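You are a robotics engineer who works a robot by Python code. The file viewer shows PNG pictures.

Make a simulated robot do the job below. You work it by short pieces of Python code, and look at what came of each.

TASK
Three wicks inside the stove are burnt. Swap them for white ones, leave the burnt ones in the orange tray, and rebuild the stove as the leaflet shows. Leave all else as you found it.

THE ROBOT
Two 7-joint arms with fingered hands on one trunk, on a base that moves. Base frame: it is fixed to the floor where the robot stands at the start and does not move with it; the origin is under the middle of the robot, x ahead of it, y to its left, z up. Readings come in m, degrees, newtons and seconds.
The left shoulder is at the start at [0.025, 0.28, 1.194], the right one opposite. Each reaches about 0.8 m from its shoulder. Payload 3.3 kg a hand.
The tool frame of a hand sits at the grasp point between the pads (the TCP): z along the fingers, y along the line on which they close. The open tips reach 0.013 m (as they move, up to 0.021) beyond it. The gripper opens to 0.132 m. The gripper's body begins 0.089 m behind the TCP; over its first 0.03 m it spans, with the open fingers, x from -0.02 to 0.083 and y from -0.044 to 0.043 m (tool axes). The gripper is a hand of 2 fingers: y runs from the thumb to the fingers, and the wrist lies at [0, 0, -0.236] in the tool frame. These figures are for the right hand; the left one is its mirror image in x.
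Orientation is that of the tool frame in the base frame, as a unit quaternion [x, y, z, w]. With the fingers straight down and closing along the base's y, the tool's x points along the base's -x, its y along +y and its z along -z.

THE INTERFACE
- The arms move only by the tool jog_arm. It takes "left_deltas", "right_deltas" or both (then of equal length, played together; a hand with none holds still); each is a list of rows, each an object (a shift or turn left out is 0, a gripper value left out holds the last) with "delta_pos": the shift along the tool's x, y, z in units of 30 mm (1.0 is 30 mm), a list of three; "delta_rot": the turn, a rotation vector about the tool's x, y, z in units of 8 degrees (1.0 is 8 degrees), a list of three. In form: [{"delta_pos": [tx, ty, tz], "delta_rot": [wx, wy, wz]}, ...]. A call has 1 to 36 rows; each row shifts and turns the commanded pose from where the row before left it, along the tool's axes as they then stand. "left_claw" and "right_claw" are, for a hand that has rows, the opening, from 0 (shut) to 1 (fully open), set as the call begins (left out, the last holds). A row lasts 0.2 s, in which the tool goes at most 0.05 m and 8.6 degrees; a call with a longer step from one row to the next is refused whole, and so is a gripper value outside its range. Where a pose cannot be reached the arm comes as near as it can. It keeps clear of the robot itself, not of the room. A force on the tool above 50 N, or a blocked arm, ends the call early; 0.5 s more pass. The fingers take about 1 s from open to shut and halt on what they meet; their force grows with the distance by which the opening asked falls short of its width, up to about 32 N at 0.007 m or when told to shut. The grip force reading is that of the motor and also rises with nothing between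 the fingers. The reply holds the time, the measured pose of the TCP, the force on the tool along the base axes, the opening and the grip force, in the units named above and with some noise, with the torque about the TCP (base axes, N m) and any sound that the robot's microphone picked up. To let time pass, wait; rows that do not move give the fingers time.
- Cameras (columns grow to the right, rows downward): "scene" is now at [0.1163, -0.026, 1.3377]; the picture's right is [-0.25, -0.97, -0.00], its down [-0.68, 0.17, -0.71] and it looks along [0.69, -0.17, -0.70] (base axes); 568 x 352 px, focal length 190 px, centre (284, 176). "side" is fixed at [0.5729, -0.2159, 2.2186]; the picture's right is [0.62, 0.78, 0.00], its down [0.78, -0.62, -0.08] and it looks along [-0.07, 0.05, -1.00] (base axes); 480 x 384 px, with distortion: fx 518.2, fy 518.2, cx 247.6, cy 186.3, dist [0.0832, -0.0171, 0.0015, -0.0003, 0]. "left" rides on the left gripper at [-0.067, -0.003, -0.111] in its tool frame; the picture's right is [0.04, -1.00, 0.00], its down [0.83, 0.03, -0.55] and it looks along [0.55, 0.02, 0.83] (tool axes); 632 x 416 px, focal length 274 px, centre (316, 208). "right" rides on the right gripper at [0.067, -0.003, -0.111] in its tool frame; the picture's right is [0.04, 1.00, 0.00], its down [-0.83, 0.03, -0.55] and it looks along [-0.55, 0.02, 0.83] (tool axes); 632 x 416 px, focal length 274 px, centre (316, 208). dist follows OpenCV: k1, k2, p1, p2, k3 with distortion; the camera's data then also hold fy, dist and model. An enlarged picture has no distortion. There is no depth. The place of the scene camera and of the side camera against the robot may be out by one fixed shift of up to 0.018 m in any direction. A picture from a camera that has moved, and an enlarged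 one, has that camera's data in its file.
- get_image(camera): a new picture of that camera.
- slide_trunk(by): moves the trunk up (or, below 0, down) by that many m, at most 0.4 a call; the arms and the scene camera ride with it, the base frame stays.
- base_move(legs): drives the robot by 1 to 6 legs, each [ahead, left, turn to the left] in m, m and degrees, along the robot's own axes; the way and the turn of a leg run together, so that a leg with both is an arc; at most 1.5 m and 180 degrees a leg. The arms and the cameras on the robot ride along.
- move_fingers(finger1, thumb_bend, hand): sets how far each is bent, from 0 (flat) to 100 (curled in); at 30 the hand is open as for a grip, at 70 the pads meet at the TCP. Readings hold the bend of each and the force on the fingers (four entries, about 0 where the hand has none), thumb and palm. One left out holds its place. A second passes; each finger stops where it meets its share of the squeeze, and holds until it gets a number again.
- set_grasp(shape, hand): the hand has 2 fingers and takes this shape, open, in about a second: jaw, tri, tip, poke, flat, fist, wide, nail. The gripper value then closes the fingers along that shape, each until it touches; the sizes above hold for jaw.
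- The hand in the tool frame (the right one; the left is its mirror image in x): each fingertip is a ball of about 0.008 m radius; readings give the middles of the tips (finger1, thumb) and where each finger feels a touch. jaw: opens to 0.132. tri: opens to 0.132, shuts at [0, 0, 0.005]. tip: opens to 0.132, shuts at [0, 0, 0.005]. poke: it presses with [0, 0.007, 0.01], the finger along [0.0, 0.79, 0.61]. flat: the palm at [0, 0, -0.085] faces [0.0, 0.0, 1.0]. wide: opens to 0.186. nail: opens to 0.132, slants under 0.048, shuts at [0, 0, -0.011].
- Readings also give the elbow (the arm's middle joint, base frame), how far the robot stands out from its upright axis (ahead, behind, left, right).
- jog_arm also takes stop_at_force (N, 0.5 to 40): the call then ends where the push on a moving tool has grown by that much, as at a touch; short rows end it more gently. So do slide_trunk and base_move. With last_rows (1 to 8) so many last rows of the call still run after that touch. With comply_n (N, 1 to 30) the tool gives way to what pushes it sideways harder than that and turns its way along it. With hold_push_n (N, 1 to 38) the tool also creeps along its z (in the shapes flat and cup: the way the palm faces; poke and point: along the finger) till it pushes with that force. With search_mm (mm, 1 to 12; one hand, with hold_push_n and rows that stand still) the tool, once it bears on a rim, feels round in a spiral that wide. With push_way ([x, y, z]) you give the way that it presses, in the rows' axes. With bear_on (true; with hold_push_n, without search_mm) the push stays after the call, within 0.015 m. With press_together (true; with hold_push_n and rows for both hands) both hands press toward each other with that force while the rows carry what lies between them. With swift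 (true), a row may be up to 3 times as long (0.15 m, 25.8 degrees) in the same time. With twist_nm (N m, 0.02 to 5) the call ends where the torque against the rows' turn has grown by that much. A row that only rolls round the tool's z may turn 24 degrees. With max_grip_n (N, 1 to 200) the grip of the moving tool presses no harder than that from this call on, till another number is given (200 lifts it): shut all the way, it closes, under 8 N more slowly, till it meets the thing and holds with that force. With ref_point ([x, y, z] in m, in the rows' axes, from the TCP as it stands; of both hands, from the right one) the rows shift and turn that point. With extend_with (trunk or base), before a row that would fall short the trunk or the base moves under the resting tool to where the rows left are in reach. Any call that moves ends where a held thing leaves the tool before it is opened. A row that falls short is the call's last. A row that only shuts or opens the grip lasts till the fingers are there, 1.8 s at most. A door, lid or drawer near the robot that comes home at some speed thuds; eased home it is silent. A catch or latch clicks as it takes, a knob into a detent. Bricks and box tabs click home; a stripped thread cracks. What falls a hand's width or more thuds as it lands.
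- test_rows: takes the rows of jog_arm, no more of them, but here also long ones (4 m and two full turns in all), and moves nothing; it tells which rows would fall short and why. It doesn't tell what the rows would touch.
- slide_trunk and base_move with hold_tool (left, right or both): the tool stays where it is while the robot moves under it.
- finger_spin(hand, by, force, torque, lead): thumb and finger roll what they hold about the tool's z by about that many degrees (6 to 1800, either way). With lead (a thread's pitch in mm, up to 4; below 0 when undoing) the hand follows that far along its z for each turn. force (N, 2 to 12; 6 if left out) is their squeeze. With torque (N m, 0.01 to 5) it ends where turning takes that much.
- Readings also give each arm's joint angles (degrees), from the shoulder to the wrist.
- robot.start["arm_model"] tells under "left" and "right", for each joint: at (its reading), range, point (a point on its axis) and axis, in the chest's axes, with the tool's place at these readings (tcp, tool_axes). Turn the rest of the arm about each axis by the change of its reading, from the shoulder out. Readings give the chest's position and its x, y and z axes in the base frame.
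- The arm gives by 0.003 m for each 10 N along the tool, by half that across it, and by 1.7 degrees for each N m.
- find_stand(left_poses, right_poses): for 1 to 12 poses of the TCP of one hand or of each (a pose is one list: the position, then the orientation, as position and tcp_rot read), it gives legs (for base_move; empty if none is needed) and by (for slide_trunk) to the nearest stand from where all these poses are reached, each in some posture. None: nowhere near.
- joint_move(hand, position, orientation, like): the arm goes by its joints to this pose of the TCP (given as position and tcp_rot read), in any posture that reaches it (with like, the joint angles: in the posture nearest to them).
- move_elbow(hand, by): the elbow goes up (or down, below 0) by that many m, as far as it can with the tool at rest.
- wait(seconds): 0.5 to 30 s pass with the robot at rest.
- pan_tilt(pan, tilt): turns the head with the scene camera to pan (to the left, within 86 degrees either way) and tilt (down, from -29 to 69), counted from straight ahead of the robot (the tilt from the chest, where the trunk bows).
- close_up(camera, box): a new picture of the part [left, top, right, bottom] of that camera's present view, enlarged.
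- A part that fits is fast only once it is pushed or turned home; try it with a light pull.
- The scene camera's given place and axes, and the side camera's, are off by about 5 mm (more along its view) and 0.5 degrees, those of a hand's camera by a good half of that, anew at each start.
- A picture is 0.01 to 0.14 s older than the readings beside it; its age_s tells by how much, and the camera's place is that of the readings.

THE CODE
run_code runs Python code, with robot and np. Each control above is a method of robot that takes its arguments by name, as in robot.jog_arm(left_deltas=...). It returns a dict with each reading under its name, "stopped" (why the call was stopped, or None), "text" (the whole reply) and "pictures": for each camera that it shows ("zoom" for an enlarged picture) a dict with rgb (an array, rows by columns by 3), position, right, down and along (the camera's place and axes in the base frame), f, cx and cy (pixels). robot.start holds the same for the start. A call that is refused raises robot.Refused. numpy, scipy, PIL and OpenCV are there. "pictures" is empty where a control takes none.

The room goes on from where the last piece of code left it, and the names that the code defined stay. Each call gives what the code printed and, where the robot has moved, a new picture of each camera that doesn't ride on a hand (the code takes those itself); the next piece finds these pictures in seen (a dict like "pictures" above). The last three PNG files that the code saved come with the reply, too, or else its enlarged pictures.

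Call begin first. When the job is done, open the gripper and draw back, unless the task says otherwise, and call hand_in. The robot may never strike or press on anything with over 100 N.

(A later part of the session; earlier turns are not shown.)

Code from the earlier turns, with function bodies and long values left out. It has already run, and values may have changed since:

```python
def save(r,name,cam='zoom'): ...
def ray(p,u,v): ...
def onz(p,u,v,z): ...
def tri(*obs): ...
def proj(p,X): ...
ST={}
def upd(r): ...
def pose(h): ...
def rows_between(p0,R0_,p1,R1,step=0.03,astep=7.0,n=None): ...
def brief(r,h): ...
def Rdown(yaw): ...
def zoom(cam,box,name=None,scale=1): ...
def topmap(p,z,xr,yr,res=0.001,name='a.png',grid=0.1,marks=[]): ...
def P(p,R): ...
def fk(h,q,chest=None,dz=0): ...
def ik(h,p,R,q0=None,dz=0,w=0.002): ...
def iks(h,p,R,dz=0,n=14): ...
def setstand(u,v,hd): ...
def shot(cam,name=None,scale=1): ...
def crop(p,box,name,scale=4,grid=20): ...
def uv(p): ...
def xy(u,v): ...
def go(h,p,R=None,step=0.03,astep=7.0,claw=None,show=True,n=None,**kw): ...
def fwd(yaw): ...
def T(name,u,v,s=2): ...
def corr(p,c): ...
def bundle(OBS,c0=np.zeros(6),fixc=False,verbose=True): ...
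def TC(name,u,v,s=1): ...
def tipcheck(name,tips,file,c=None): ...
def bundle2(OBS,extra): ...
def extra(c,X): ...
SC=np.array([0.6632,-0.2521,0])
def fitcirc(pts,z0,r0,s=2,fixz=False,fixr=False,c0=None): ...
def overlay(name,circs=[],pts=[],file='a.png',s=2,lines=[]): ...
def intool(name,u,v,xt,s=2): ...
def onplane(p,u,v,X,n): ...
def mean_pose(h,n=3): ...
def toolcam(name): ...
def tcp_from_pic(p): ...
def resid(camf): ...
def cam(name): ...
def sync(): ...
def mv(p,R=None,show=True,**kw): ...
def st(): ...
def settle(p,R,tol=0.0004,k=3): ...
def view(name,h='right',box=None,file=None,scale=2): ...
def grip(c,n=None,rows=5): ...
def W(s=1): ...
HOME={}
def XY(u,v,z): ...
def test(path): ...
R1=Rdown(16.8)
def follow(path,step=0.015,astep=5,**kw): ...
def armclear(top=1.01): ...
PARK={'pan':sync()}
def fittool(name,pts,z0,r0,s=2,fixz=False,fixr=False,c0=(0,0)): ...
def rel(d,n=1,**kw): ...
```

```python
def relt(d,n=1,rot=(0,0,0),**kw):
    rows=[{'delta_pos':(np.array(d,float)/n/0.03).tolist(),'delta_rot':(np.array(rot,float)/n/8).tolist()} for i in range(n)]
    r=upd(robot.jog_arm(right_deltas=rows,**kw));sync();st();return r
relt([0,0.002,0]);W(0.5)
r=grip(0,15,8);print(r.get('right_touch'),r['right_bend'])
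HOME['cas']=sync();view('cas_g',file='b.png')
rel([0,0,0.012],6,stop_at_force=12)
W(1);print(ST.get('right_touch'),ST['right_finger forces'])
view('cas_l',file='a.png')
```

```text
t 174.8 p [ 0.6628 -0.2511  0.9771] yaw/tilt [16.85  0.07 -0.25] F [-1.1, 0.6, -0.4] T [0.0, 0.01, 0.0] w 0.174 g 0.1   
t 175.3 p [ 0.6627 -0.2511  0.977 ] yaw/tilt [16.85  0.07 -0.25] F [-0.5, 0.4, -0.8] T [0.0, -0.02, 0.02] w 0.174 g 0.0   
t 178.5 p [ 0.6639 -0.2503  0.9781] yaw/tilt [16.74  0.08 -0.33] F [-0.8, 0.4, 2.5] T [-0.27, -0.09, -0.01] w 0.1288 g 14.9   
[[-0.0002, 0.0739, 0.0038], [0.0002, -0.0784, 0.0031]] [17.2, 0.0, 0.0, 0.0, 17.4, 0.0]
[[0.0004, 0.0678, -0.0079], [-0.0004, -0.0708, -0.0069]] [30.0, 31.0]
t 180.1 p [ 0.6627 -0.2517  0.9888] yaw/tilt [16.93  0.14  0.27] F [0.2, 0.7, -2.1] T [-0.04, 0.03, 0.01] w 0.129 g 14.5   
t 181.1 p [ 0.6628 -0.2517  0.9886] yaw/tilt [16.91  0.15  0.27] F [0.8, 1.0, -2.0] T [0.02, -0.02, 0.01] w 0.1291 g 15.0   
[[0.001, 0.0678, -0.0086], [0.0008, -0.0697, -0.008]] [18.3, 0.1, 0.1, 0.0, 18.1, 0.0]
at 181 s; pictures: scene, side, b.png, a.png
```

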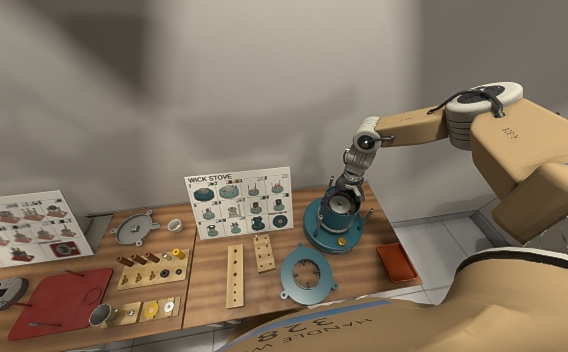

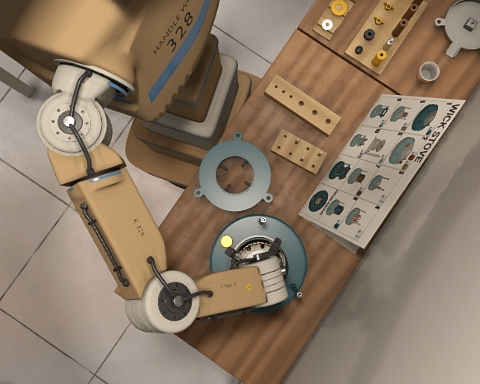

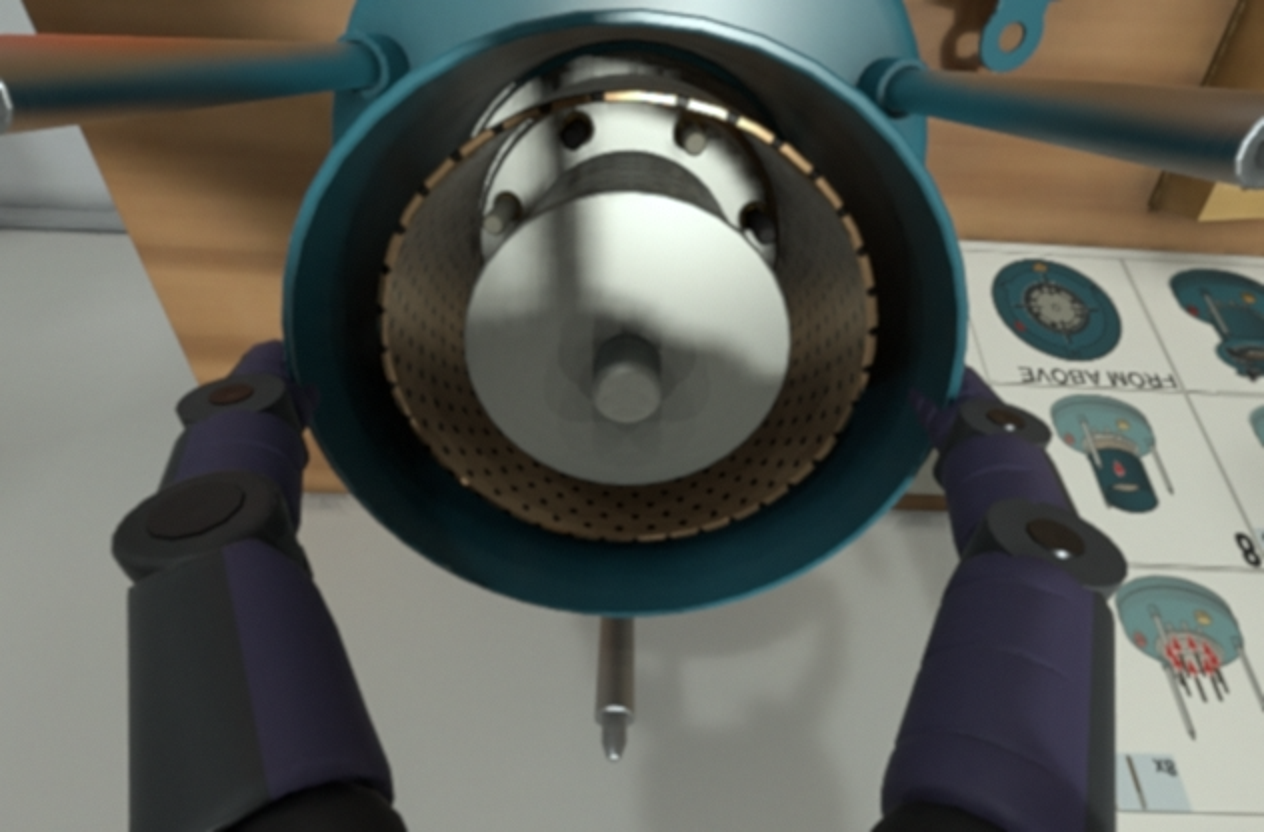

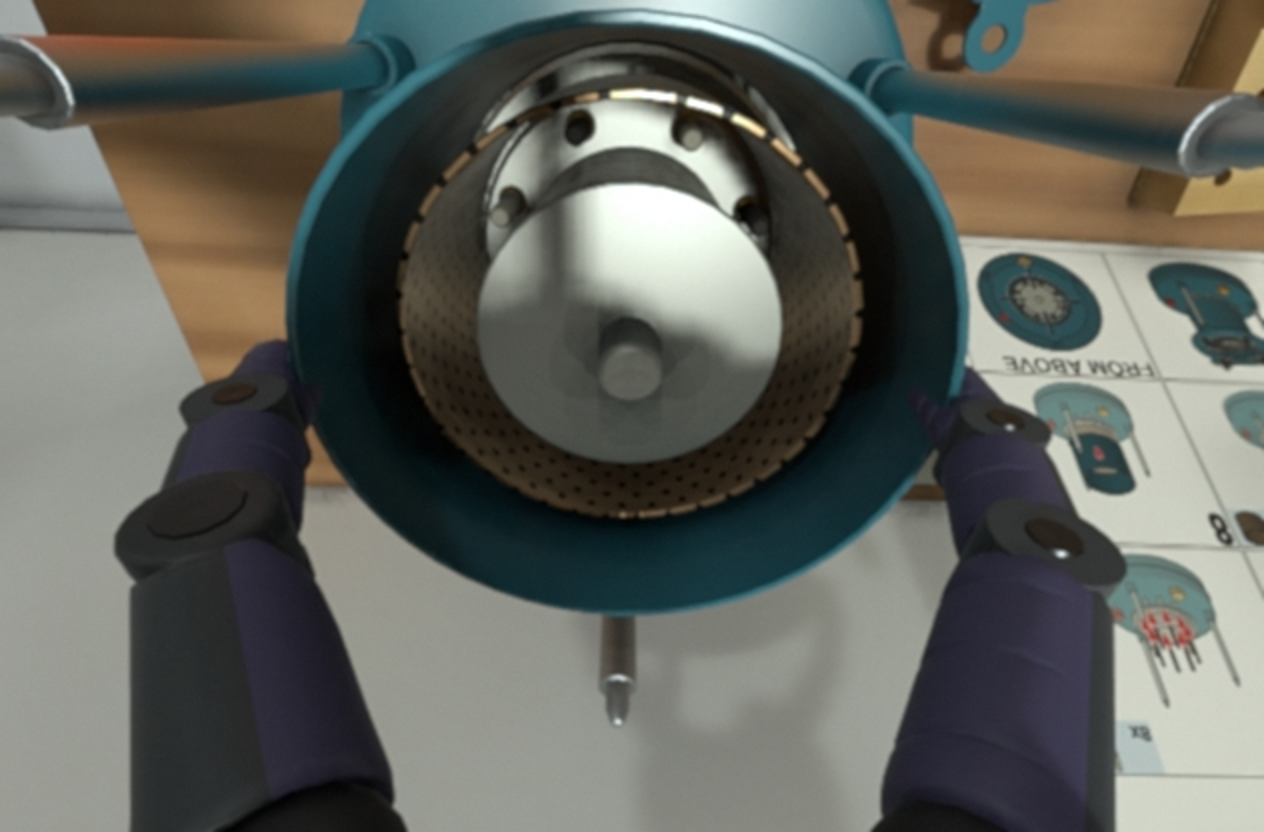

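```python
rel([0,0,0.142],24,stop_at_force=6)
print(ST.get('right_touch'),ST['right_finger forces'])
view('cas_l2',file='a.png')
R107=Rdown(107)
path=[(XY(0.535,-0.648,1.125),R107),(XY(0.53,-0.648,0.91),R107)]
test(path)
```

```text
t 187.3 p [ 0.6633 -0.2513  1.1304] yaw/tilt [16.78  0.16  0.23] F [-0.2, -0.2, -2.2] T [0.05, 0.02, 0.0] w 0.1296 g 14.7   
[[0.0009, 0.0673, -0.0061], [0.0, -0.0715, -0.0049]] [18.3, 0.1, 0.0, 0.0, 17.9, 0.0]
16 every row is in reach
right fingertips at the last pose, as now bent (base frame): [[0.624, -0.49, 0.905], [0.768, -0.447, 0.908]]
at 187 s; pictures: scene, side, a.png
```

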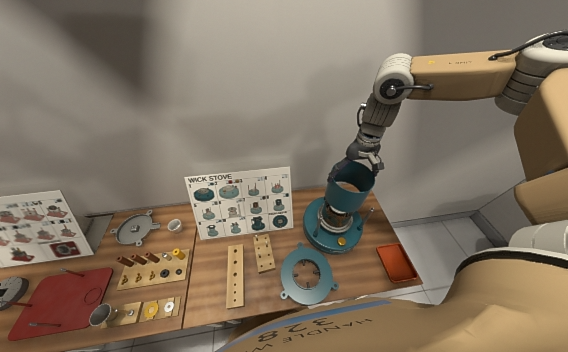

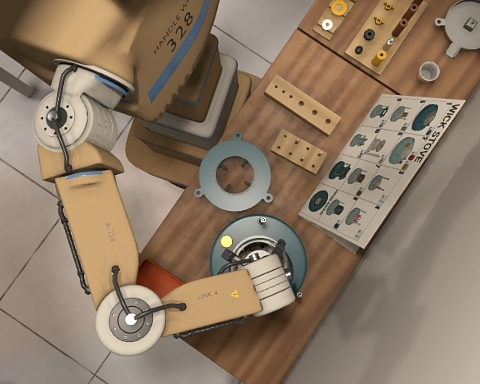

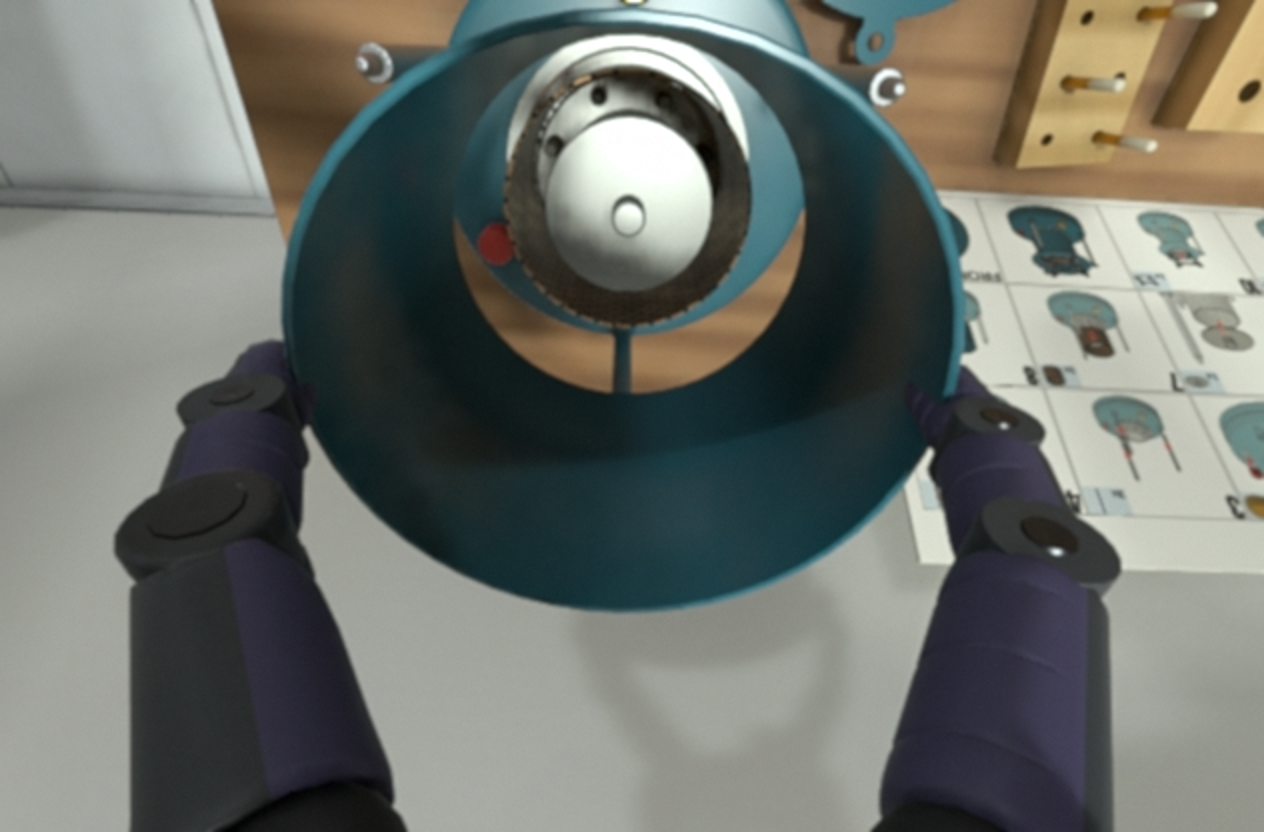

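```python
ok=follow(path,step=0.02,astep=7);print(ST.get('right_touch'));armclear()
view('x1',file='a.png')
zoom('side',[130,250,290,378],'b.png',2)
```

```text
t 190.3 p [ 0.6974 -0.4682  1.1248] yaw/tilt [106.7    0.08  -0.28] F [-1.2, 0.2, -1.9] T [0.0, 0.05, 0.04] w 0.1296 g 15.4   
t 193.7 p [ 0.6936 -0.4671  0.9105] yaw/tilt [107.04  -0.01   0.08] F [0.0, -0.9, -1.4] T [-0.02, 0.01, -0.01] w 0.1297 g 14.6   
[[0.0019, 0.067, -0.0062], [-0.0001, -0.0721, -0.0052]]
q [62.5, 60.4, -124.6, 51.8, -32.2, 19.6, -67.4] elbow [0.5405, -0.4505, 1.3652] axis distance to stove: forearm, wrist [np.float64(0.169), np.float64(0.097)]
at 194 s; pictures: scene, side, a.png, b.png
```

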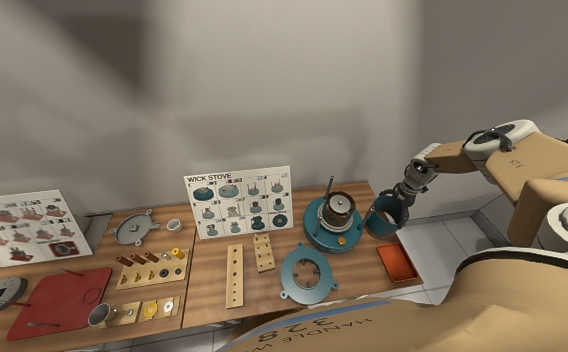

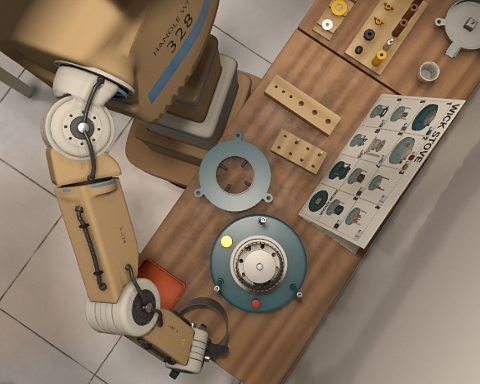

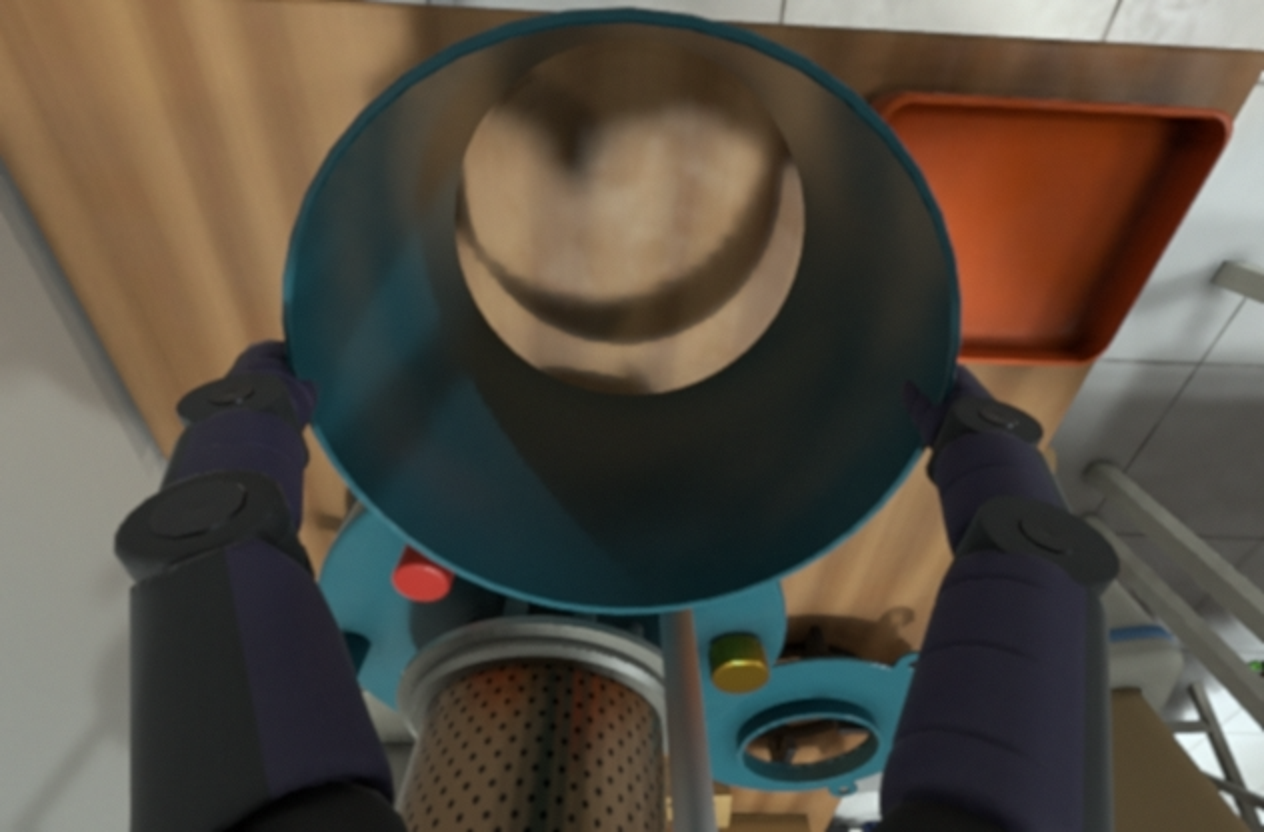

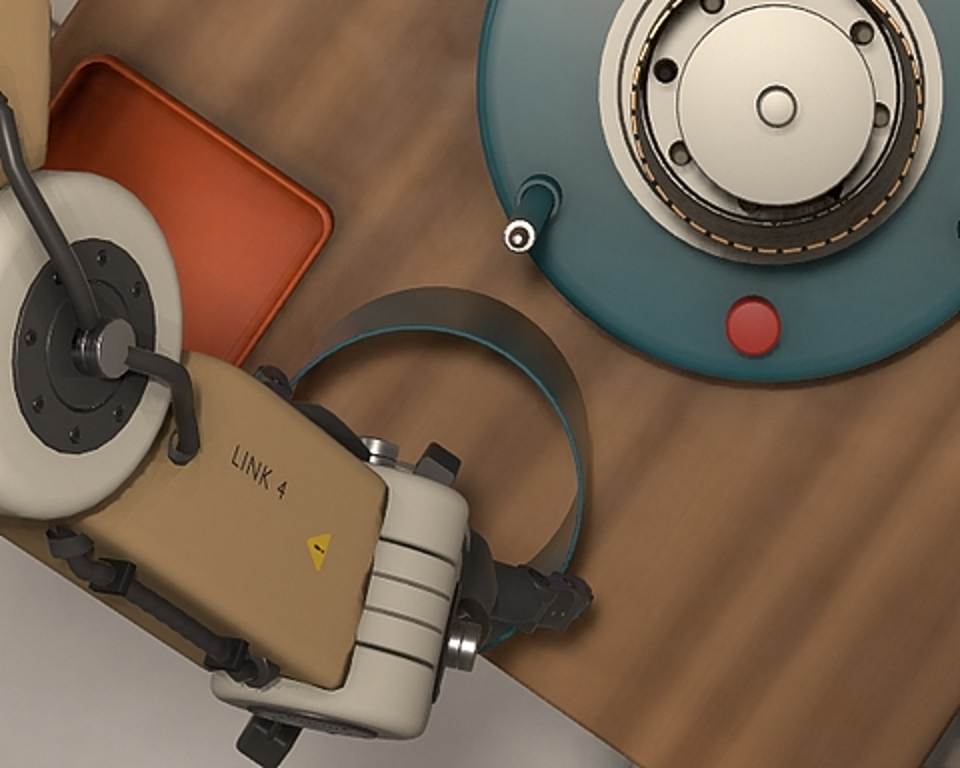

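```python
t,R=sync()
r=mv([t[0],t[1],0.882],R107,step=0.008,stop_at_force=4)
if not r['stopped']: r=mv([t[0],t[1],0.860],R107,step=0.002,stop_at_force=3)
W(0.5);print(ST.get('right_touch'),ST['right_joint angles'])
view('cas_pg',file='a.png')
```

```text
t 195.3 p [ 0.6949 -0.4675  0.8816] yaw/tilt [106.99   0.     0.13] F [-0.1, 0.2, -3.4] T [0.02, 0.01, 0.01] w 0.1297 g 14.6   
t 197.4 p [ 0.6923 -0.4674  0.8717] yaw/tilt [107.04   0.07   0.09] F [0.2, 0.6, -1.0] T [0.0, -0.05, 0.02] w 0.1297 g 14.6 STOP stopped in row 8 (right hand): the force on the tool changed by as much as was asked; the commanded pose now lies on the row's line, as far along as the tool got  
t 197.9 p [ 0.6922 -0.4674  0.8716] yaw/tilt [107.05   0.06   0.1 ] F [0.1, 0.5, -0.9] T [0.04, -0.05, 0.01] w 0.1297 g 15.7   
[[0.0003, 0.0675, -0.0055], [-0.0001, -0.072, -0.0063]] [52.2, 51.8, -123.6, 36.6, -25.8, 26.4, -64.8]
at 198 s; pictures: scene, side, a.png
```

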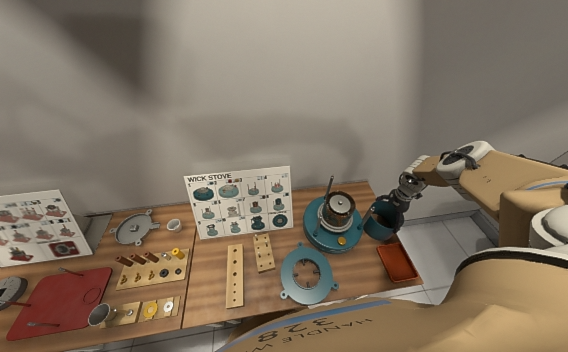

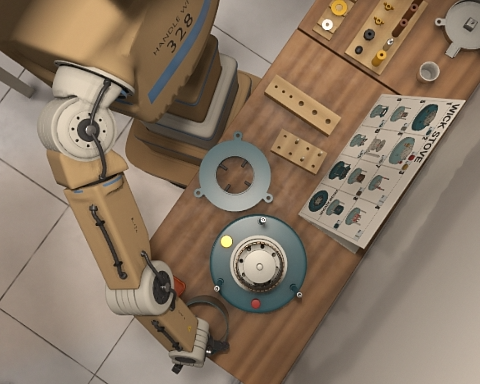

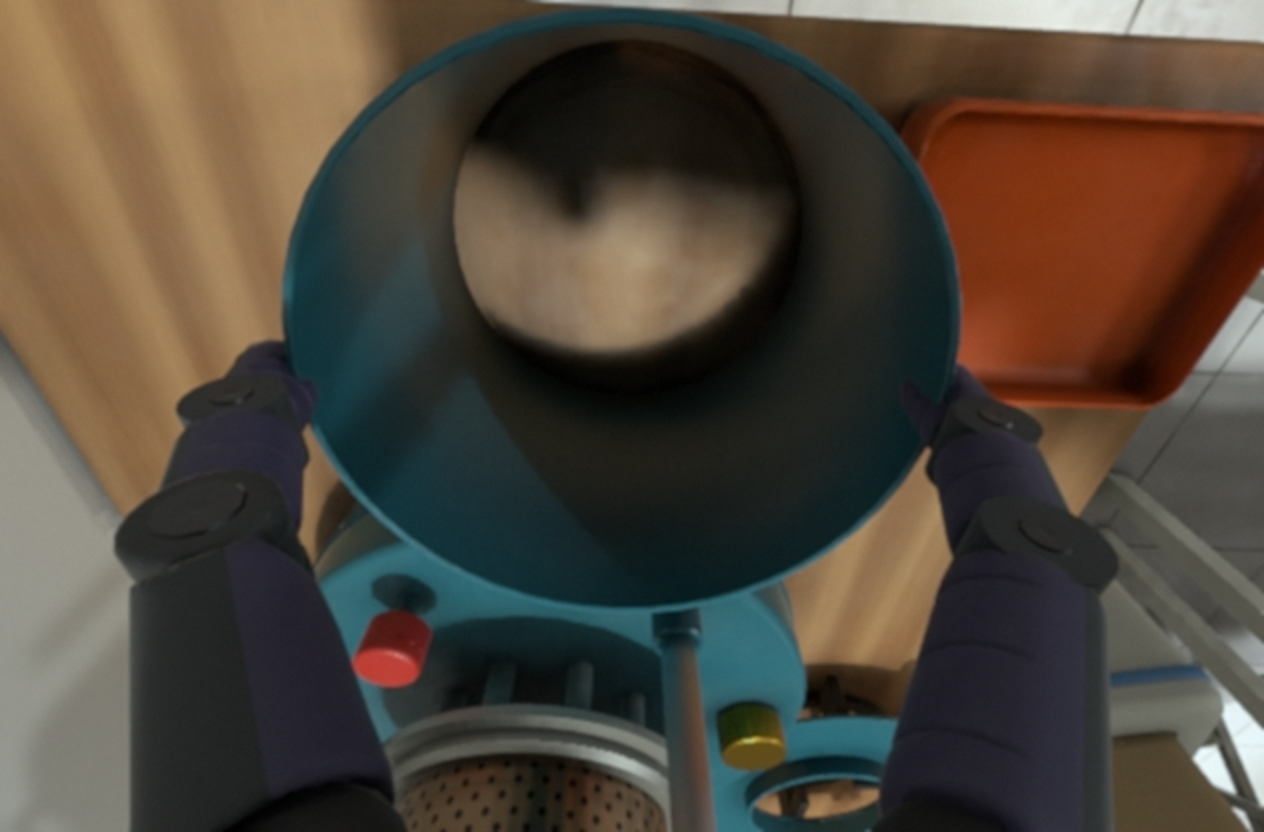

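```python
rel([0,0,-0.0007])
PARK['cas']=sync()
grip(0.93,None,5)
view('cas_p')
t,R=sync()
mv(t+[0,0,0.05],R107,step=0.01)
view('cas_p2',file='b.png')
mv([t[0],t[1],1.06],R107)
r=upd(robot.set_grasp(shape='jaw',hand='right'))
mv(SC+[0,0,1.05],R1)
mv(SC+[0,0,0.995],R1,step=0.015)
W(0.5)
view('os0',file='a.png')
```

```text
t 198.4 p [ 0.6921 -0.4679  0.8713] yaw/tilt [107.05   0.09   0.01] F [0.0, 0.0, 0.2] T [0.04, -0.18, 0.05] w 0.1297 g 15.4   
t 200.4 p [ 0.6919 -0.4677  0.8713] yaw/tilt [107.02   0.08   0.19] F [-0.1, -0.6, -0.8] T [0.02, -0.02, -0.02] w 0.1752 g 0.1   
[[0.0001, 0.0958, -0.0079], [-0.0008, -0.0954, -0.01]] [0.0, 0.0, 0.1, 0.0, 0.0, 0.1]
t 201.8 p [ 0.6916 -0.4672  0.9215] yaw/tilt [107.1    0.15   0.01] F [-1.2, -0.4, 1.1] T [-0.02, -0.03, 0.03] w 0.171 g 0.0   
t 203.8 p [ 0.6929 -0.4703  1.0596] yaw/tilt [106.99  -0.37  -0.07] F [0.0, 0.5, 0.2] T [0.03, 0.02, 0.01] w 0.1709 g 0.0   
t 207.8 p [ 0.6613 -0.2497  1.0495] yaw/tilt [16.8   0.   -0.09] F [0.6, 0.5, 0.3] T [0.0, -0.02, 0.02] w 0.1314 g 0.1   
t 209.1 p [ 0.6645 -0.2532  0.9962] yaw/tilt [16.92 -0.01 -0.08] F [-0.4, -0.3, 1.2] T [0.01, 0.0, 0.01] w 0.1314 g 0.0   
t 209.6 p [ 0.6642 -0.2532  0.9963] yaw/tilt [16.9  -0.04 -0.06] F [-0.3, 0.0, -0.6] T [-0.02, 0.0, 0.0] w 0.1314 g 0.1
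at 210 s; pictures: scene, side, b.png, a.png
```

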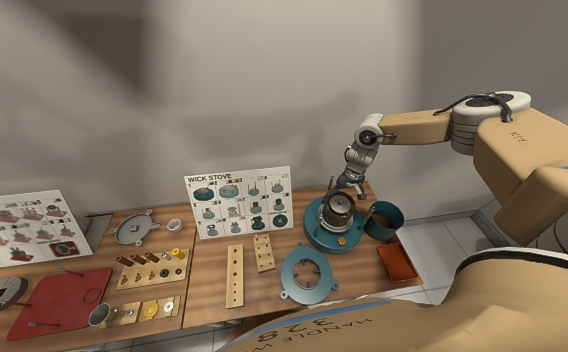

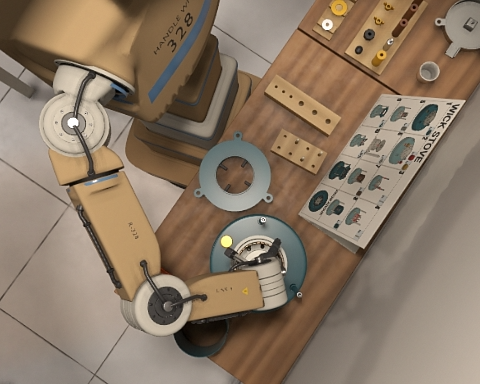

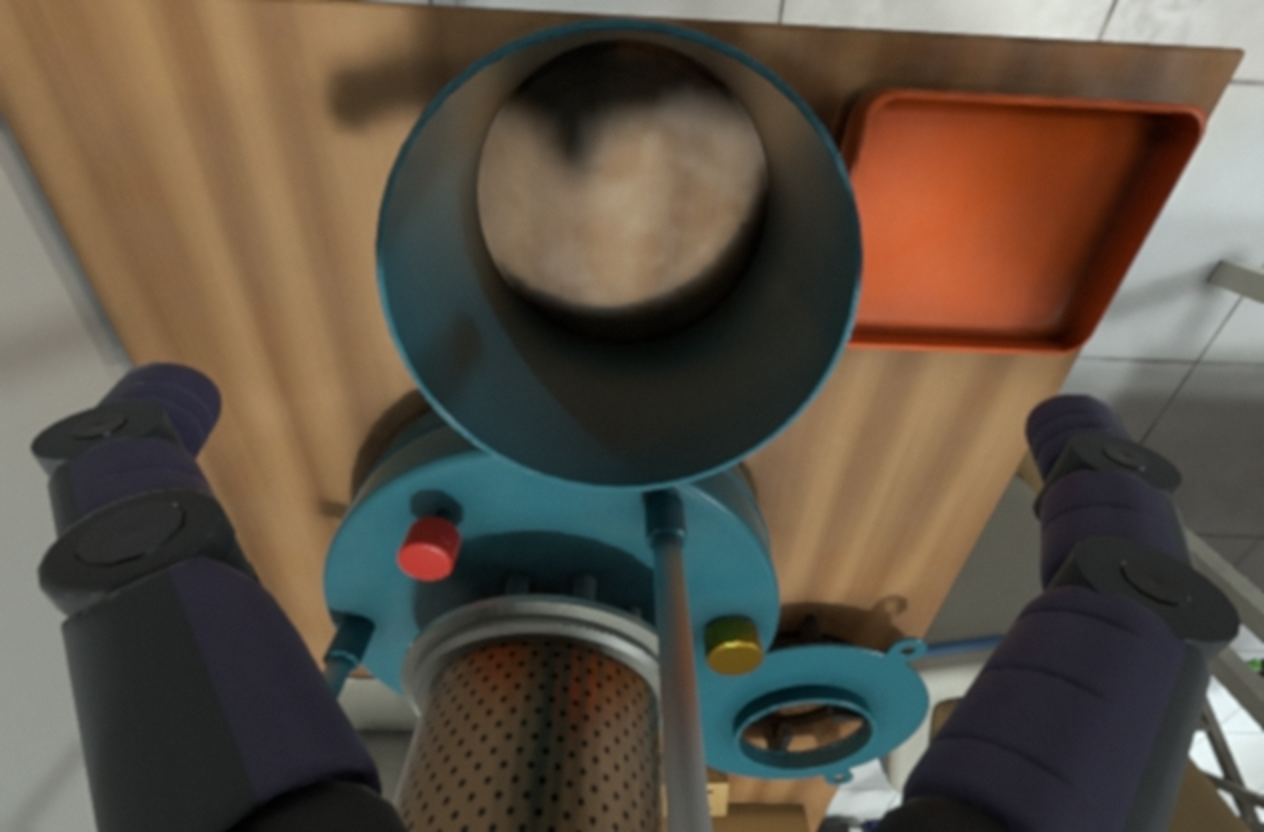

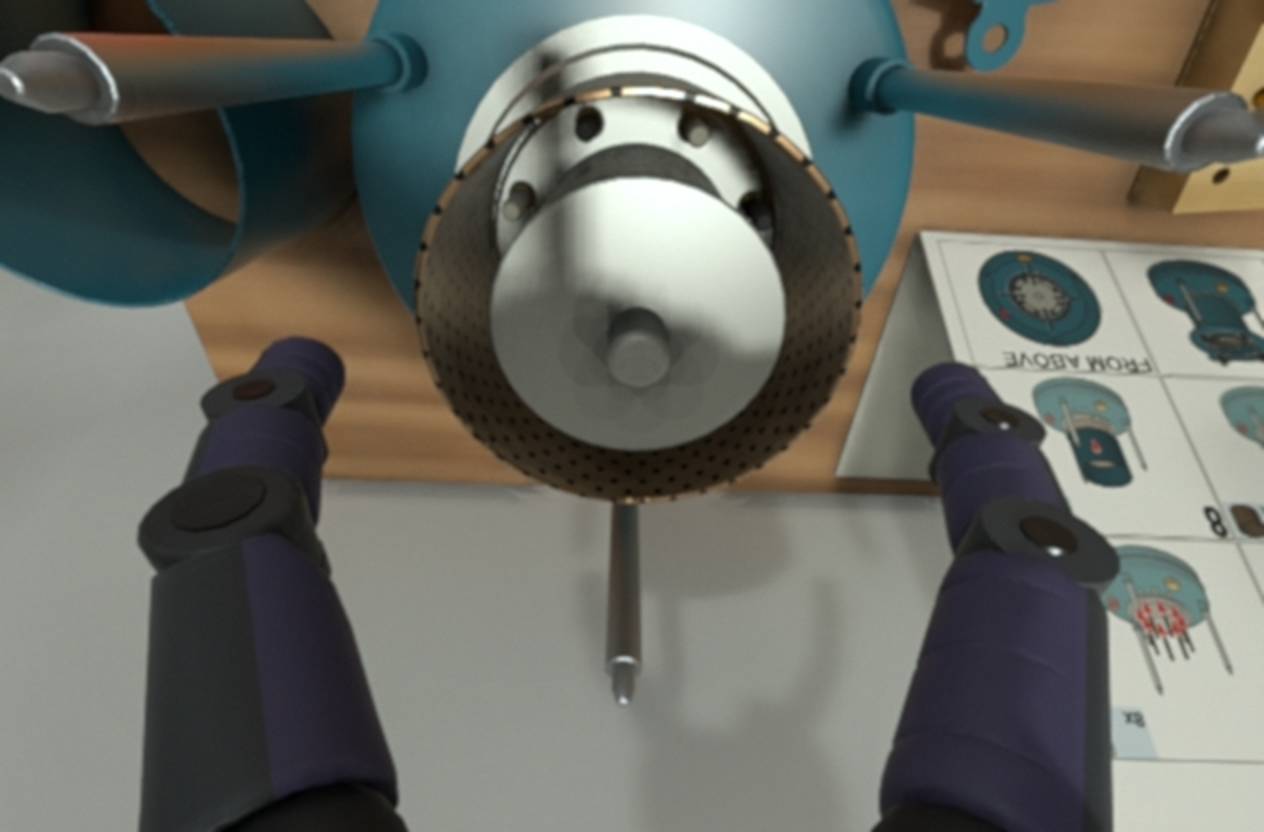

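```python
x=fittool('os0',[(414,295),(863,295),(635,503),(640,86),(500,462),(770,460)],0.027,0.0578,fixr=True)
relt([x[0],x[1],0],1)
relt([0,0,x[2]+0.007],8,stop_at_force=4)
W(0.5)
view('os1',file='a.png')
```

```text
tool c [0.0005 0.0022 0.0266] r 0.0578 rms mm 0.36 world [ 0.6631 -0.2513  0.9697]
t 210.3 p [ 0.6618 -0.2508  0.9951] yaw/tilt [16.88  0.01 -0.05] F [-1.0, -0.3, 0.1] T [0.0, 0.02, 0.0] w 0.1314 g 0.1   
t 212.2 p [ 0.6635 -0.2499  0.9613] yaw/tilt [17.01  0.05 -0.02] F [-0.1, 0.2, 0.5] T [-0.05, -0.01, 0.01] w 0.1314 g 0.0   
t 212.7 p [ 0.6635 -0.2499  0.9616] yaw/tilt [16.97 -0.    0.  ] F [1.1, -0.3, 0.3] T [-0.01, 0.02, 0.02] w 0.1314 g 0.1
at 213 s; pictures: scene, side, a.png
```

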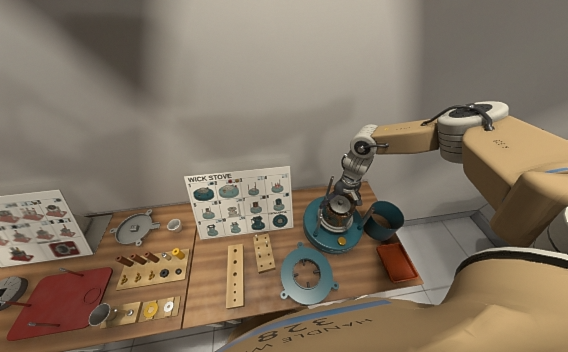

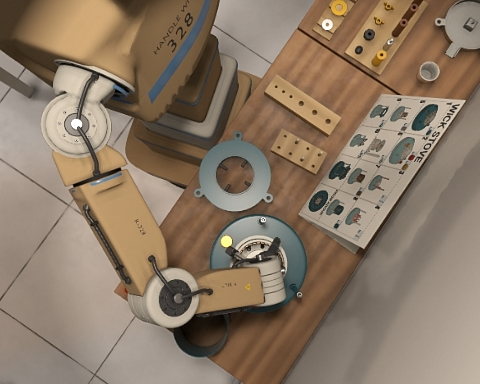

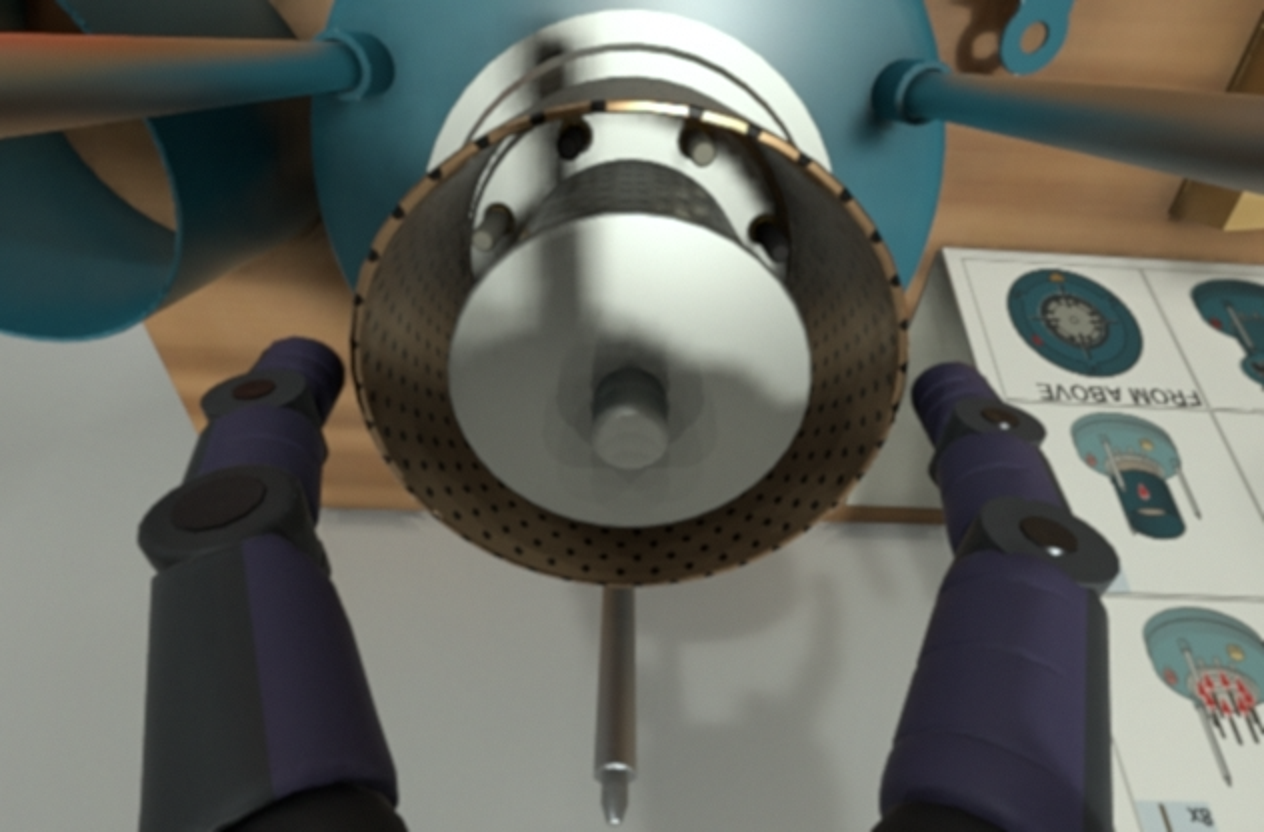

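```python
r=grip(0,12,8);print(r.get('right_touch'),r['right_bend'])
HOME['osl']=sync();view('osl_g')
rel([0,0,0.012],6,stop_at_force=8)
W(0.5);print(ST.get('right_touch'),ST['right_finger forces'])
view('osl_l',file='b.png')
rel([0,0,0.118],20,stop_at_force=5)
print(ST.get('right_touch'))
view('osl_l2',file='a.png')
path=[(XY(0.44,-0.445,1.085),R1),(XY(0.41,-0.46,1.0),R1),(XY(0.352,-0.485,0.95),R1),(XY(0.352,-0.485,0.88),R1)]
test(path)
```

```text
t 215.8 p [ 0.6637 -0.2498  0.9615] yaw/tilt [16.96  0.01  0.03] F [-0.8, 1.4, 1.8] T [0.02, 0.01, 0.02] w 0.1114 g 11.6   
[[-0.0003, 0.0618, 0.0065], [-0.0001, -0.0648, 0.0048]] [12.0, 0.1, 0.1, 0.0, 11.5, 0.1]
[[-0.0004, 0.0568, 0.0061], [-0.0003, -0.0582, 0.0002]] [37.0, 36.0]
t 217.5 p [ 0.6641 -0.2524  0.9737] yaw/tilt [16.93 -0.01 -0.16] F [-0.1, -0.1, -1.7] T [0.01, -0.03, 0.04] w 0.1114 g 12.4   
t 218.0 p [ 0.6643 -0.2525  0.9739] yaw/tilt [16.92  0.   -0.15] F [-0.3, 0.0, -0.8] T [-0.02, 0.0, 0.0] w 0.1114 g 11.6   
[[-0.0001, 0.0575, 0.0061], [0.0001, -0.0589, 0.0019]] [11.7, 0.0, 0.1, 0.0, 11.7, 0.0]
t 223.3 p [ 0.6621 -0.2509  1.0916] yaw/tilt [17.02 -0.12 -0.01] F [-0.5, 1.0, -1.5] T [-0.02, -0.01, 0.0] w 0.1113 g 12.0   
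[[-0.0002, 0.0577, 0.0063], [0.0002, -0.0585, 0.0005]]
10 every row is in reach
right fingertips at the last pose, as now bent (base frame): [[0.46, -0.303, 0.873], [0.496, -0.425, 0.875]]
at 223 s; pictures: scene, side, b.png, a.png
```

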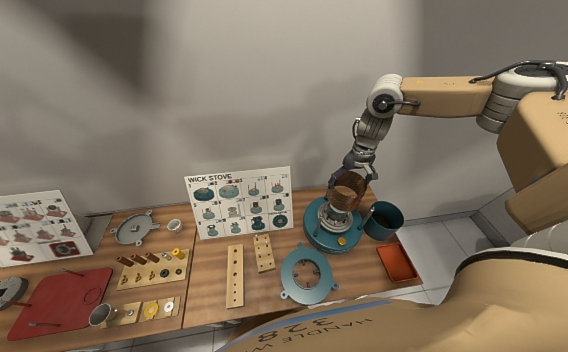

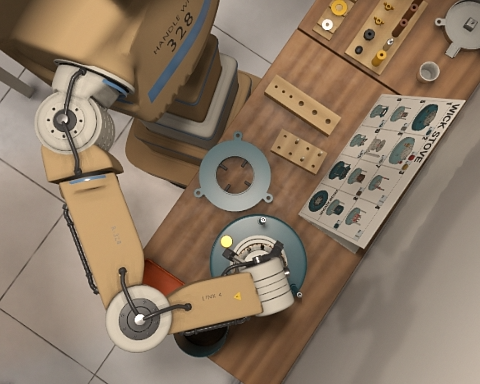

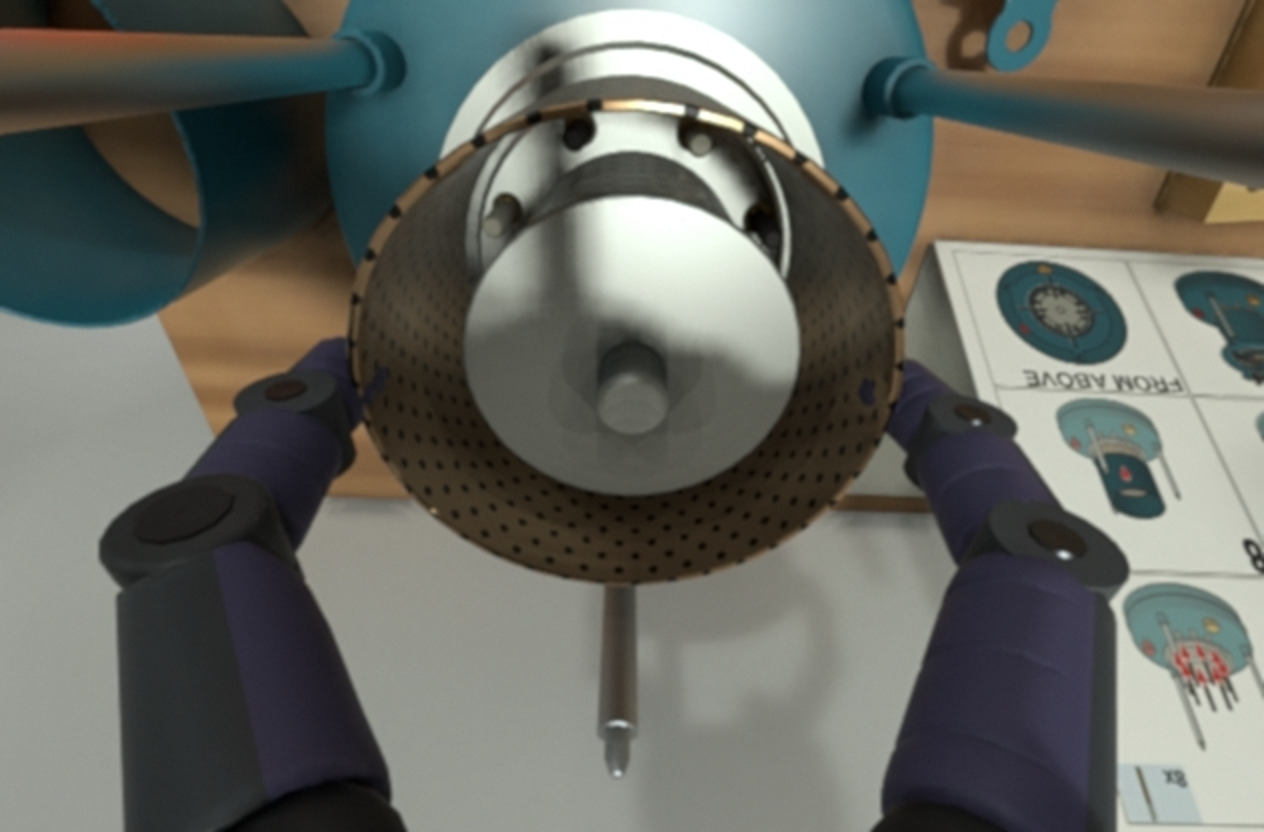

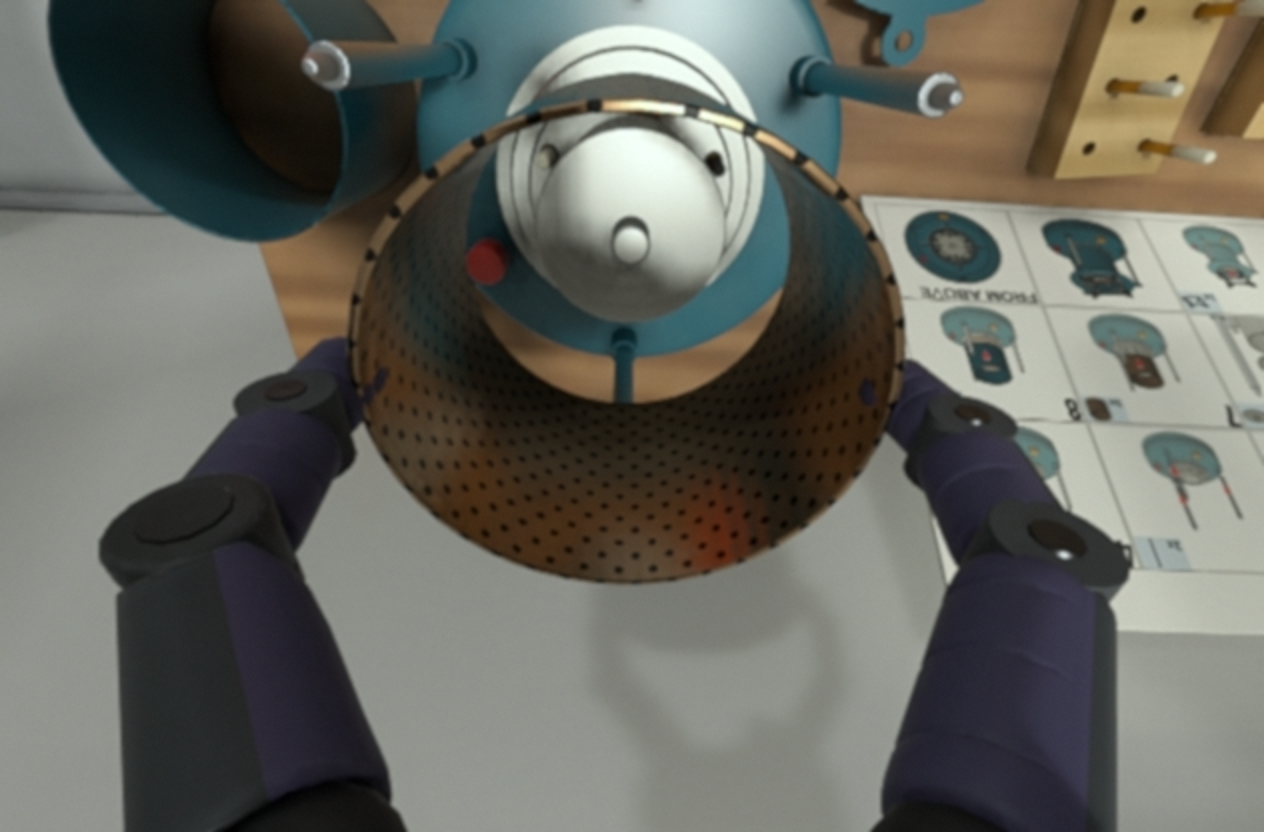

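```python
ok=follow(path,step=0.015);armclear()
t,R=sync()
r=mv([t[0],t[1],0.843],R1,step=0.003,stop_at_force=3)
W(0.5)
view('osl_pg',file='a.png')
```

```text
t 225.4 p [ 0.5509 -0.2993  1.0854] yaw/tilt [16.41  0.21  0.03] F [-1.0, -0.7, -1.3] T [0.0, 0.01, 0.01] w 0.1098 g 11.9   
t 227.3 p [ 0.5245 -0.323   0.9997] yaw/tilt [16.92 -0.05 -0.12] F [-0.2, 0.5, -0.8] T [0.0, -0.01, -0.02] w 0.11 g 11.8   
t 229.1 p [ 0.4768 -0.3651  0.9491] yaw/tilt [16.89 -0.08 -0.04] F [-0.1, 0.8, -1.2] T [0.01, 0.01, -0.03] w 0.11 g 12.1   
t 230.4 p [ 0.477  -0.3618  0.8794] yaw/tilt [16.92 -0.04 -0.03] F [0.2, 0.6, -1.6] T [0.03, -0.02, 0.02] w 0.11 g 12.4   
q [51.4, 64.6, -123.4, 105.1, -23.1, -29.7, 42.2] elbow [0.5226, -0.4785, 1.3515] axis distance to stove: forearm, wrist [np.float64(0.144), np.float64(0.095)]
t 233.9 p [ 0.4765 -0.3613  0.8458] yaw/tilt [16.92  0.12 -0.15] F [-1.1, 0.2, -1.0] T [-0.02, -0.02, 0.01] w 0.11 g 11.9 STOP stopped in row 13 (right hand): the force on the tool changed by as much as was asked; the commanded pose now lies on the row's line, as far along as the tool got  
t 234.4 p [ 0.4766 -0.3613  0.8458] yaw/tilt [16.91  0.1  -0.14] F [-0.1, 0.0, -0.9] T [0.0, -0.02, -0.05] w 0.11 g 12.3
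at 234 s; pictures: scene, side, a.png
```

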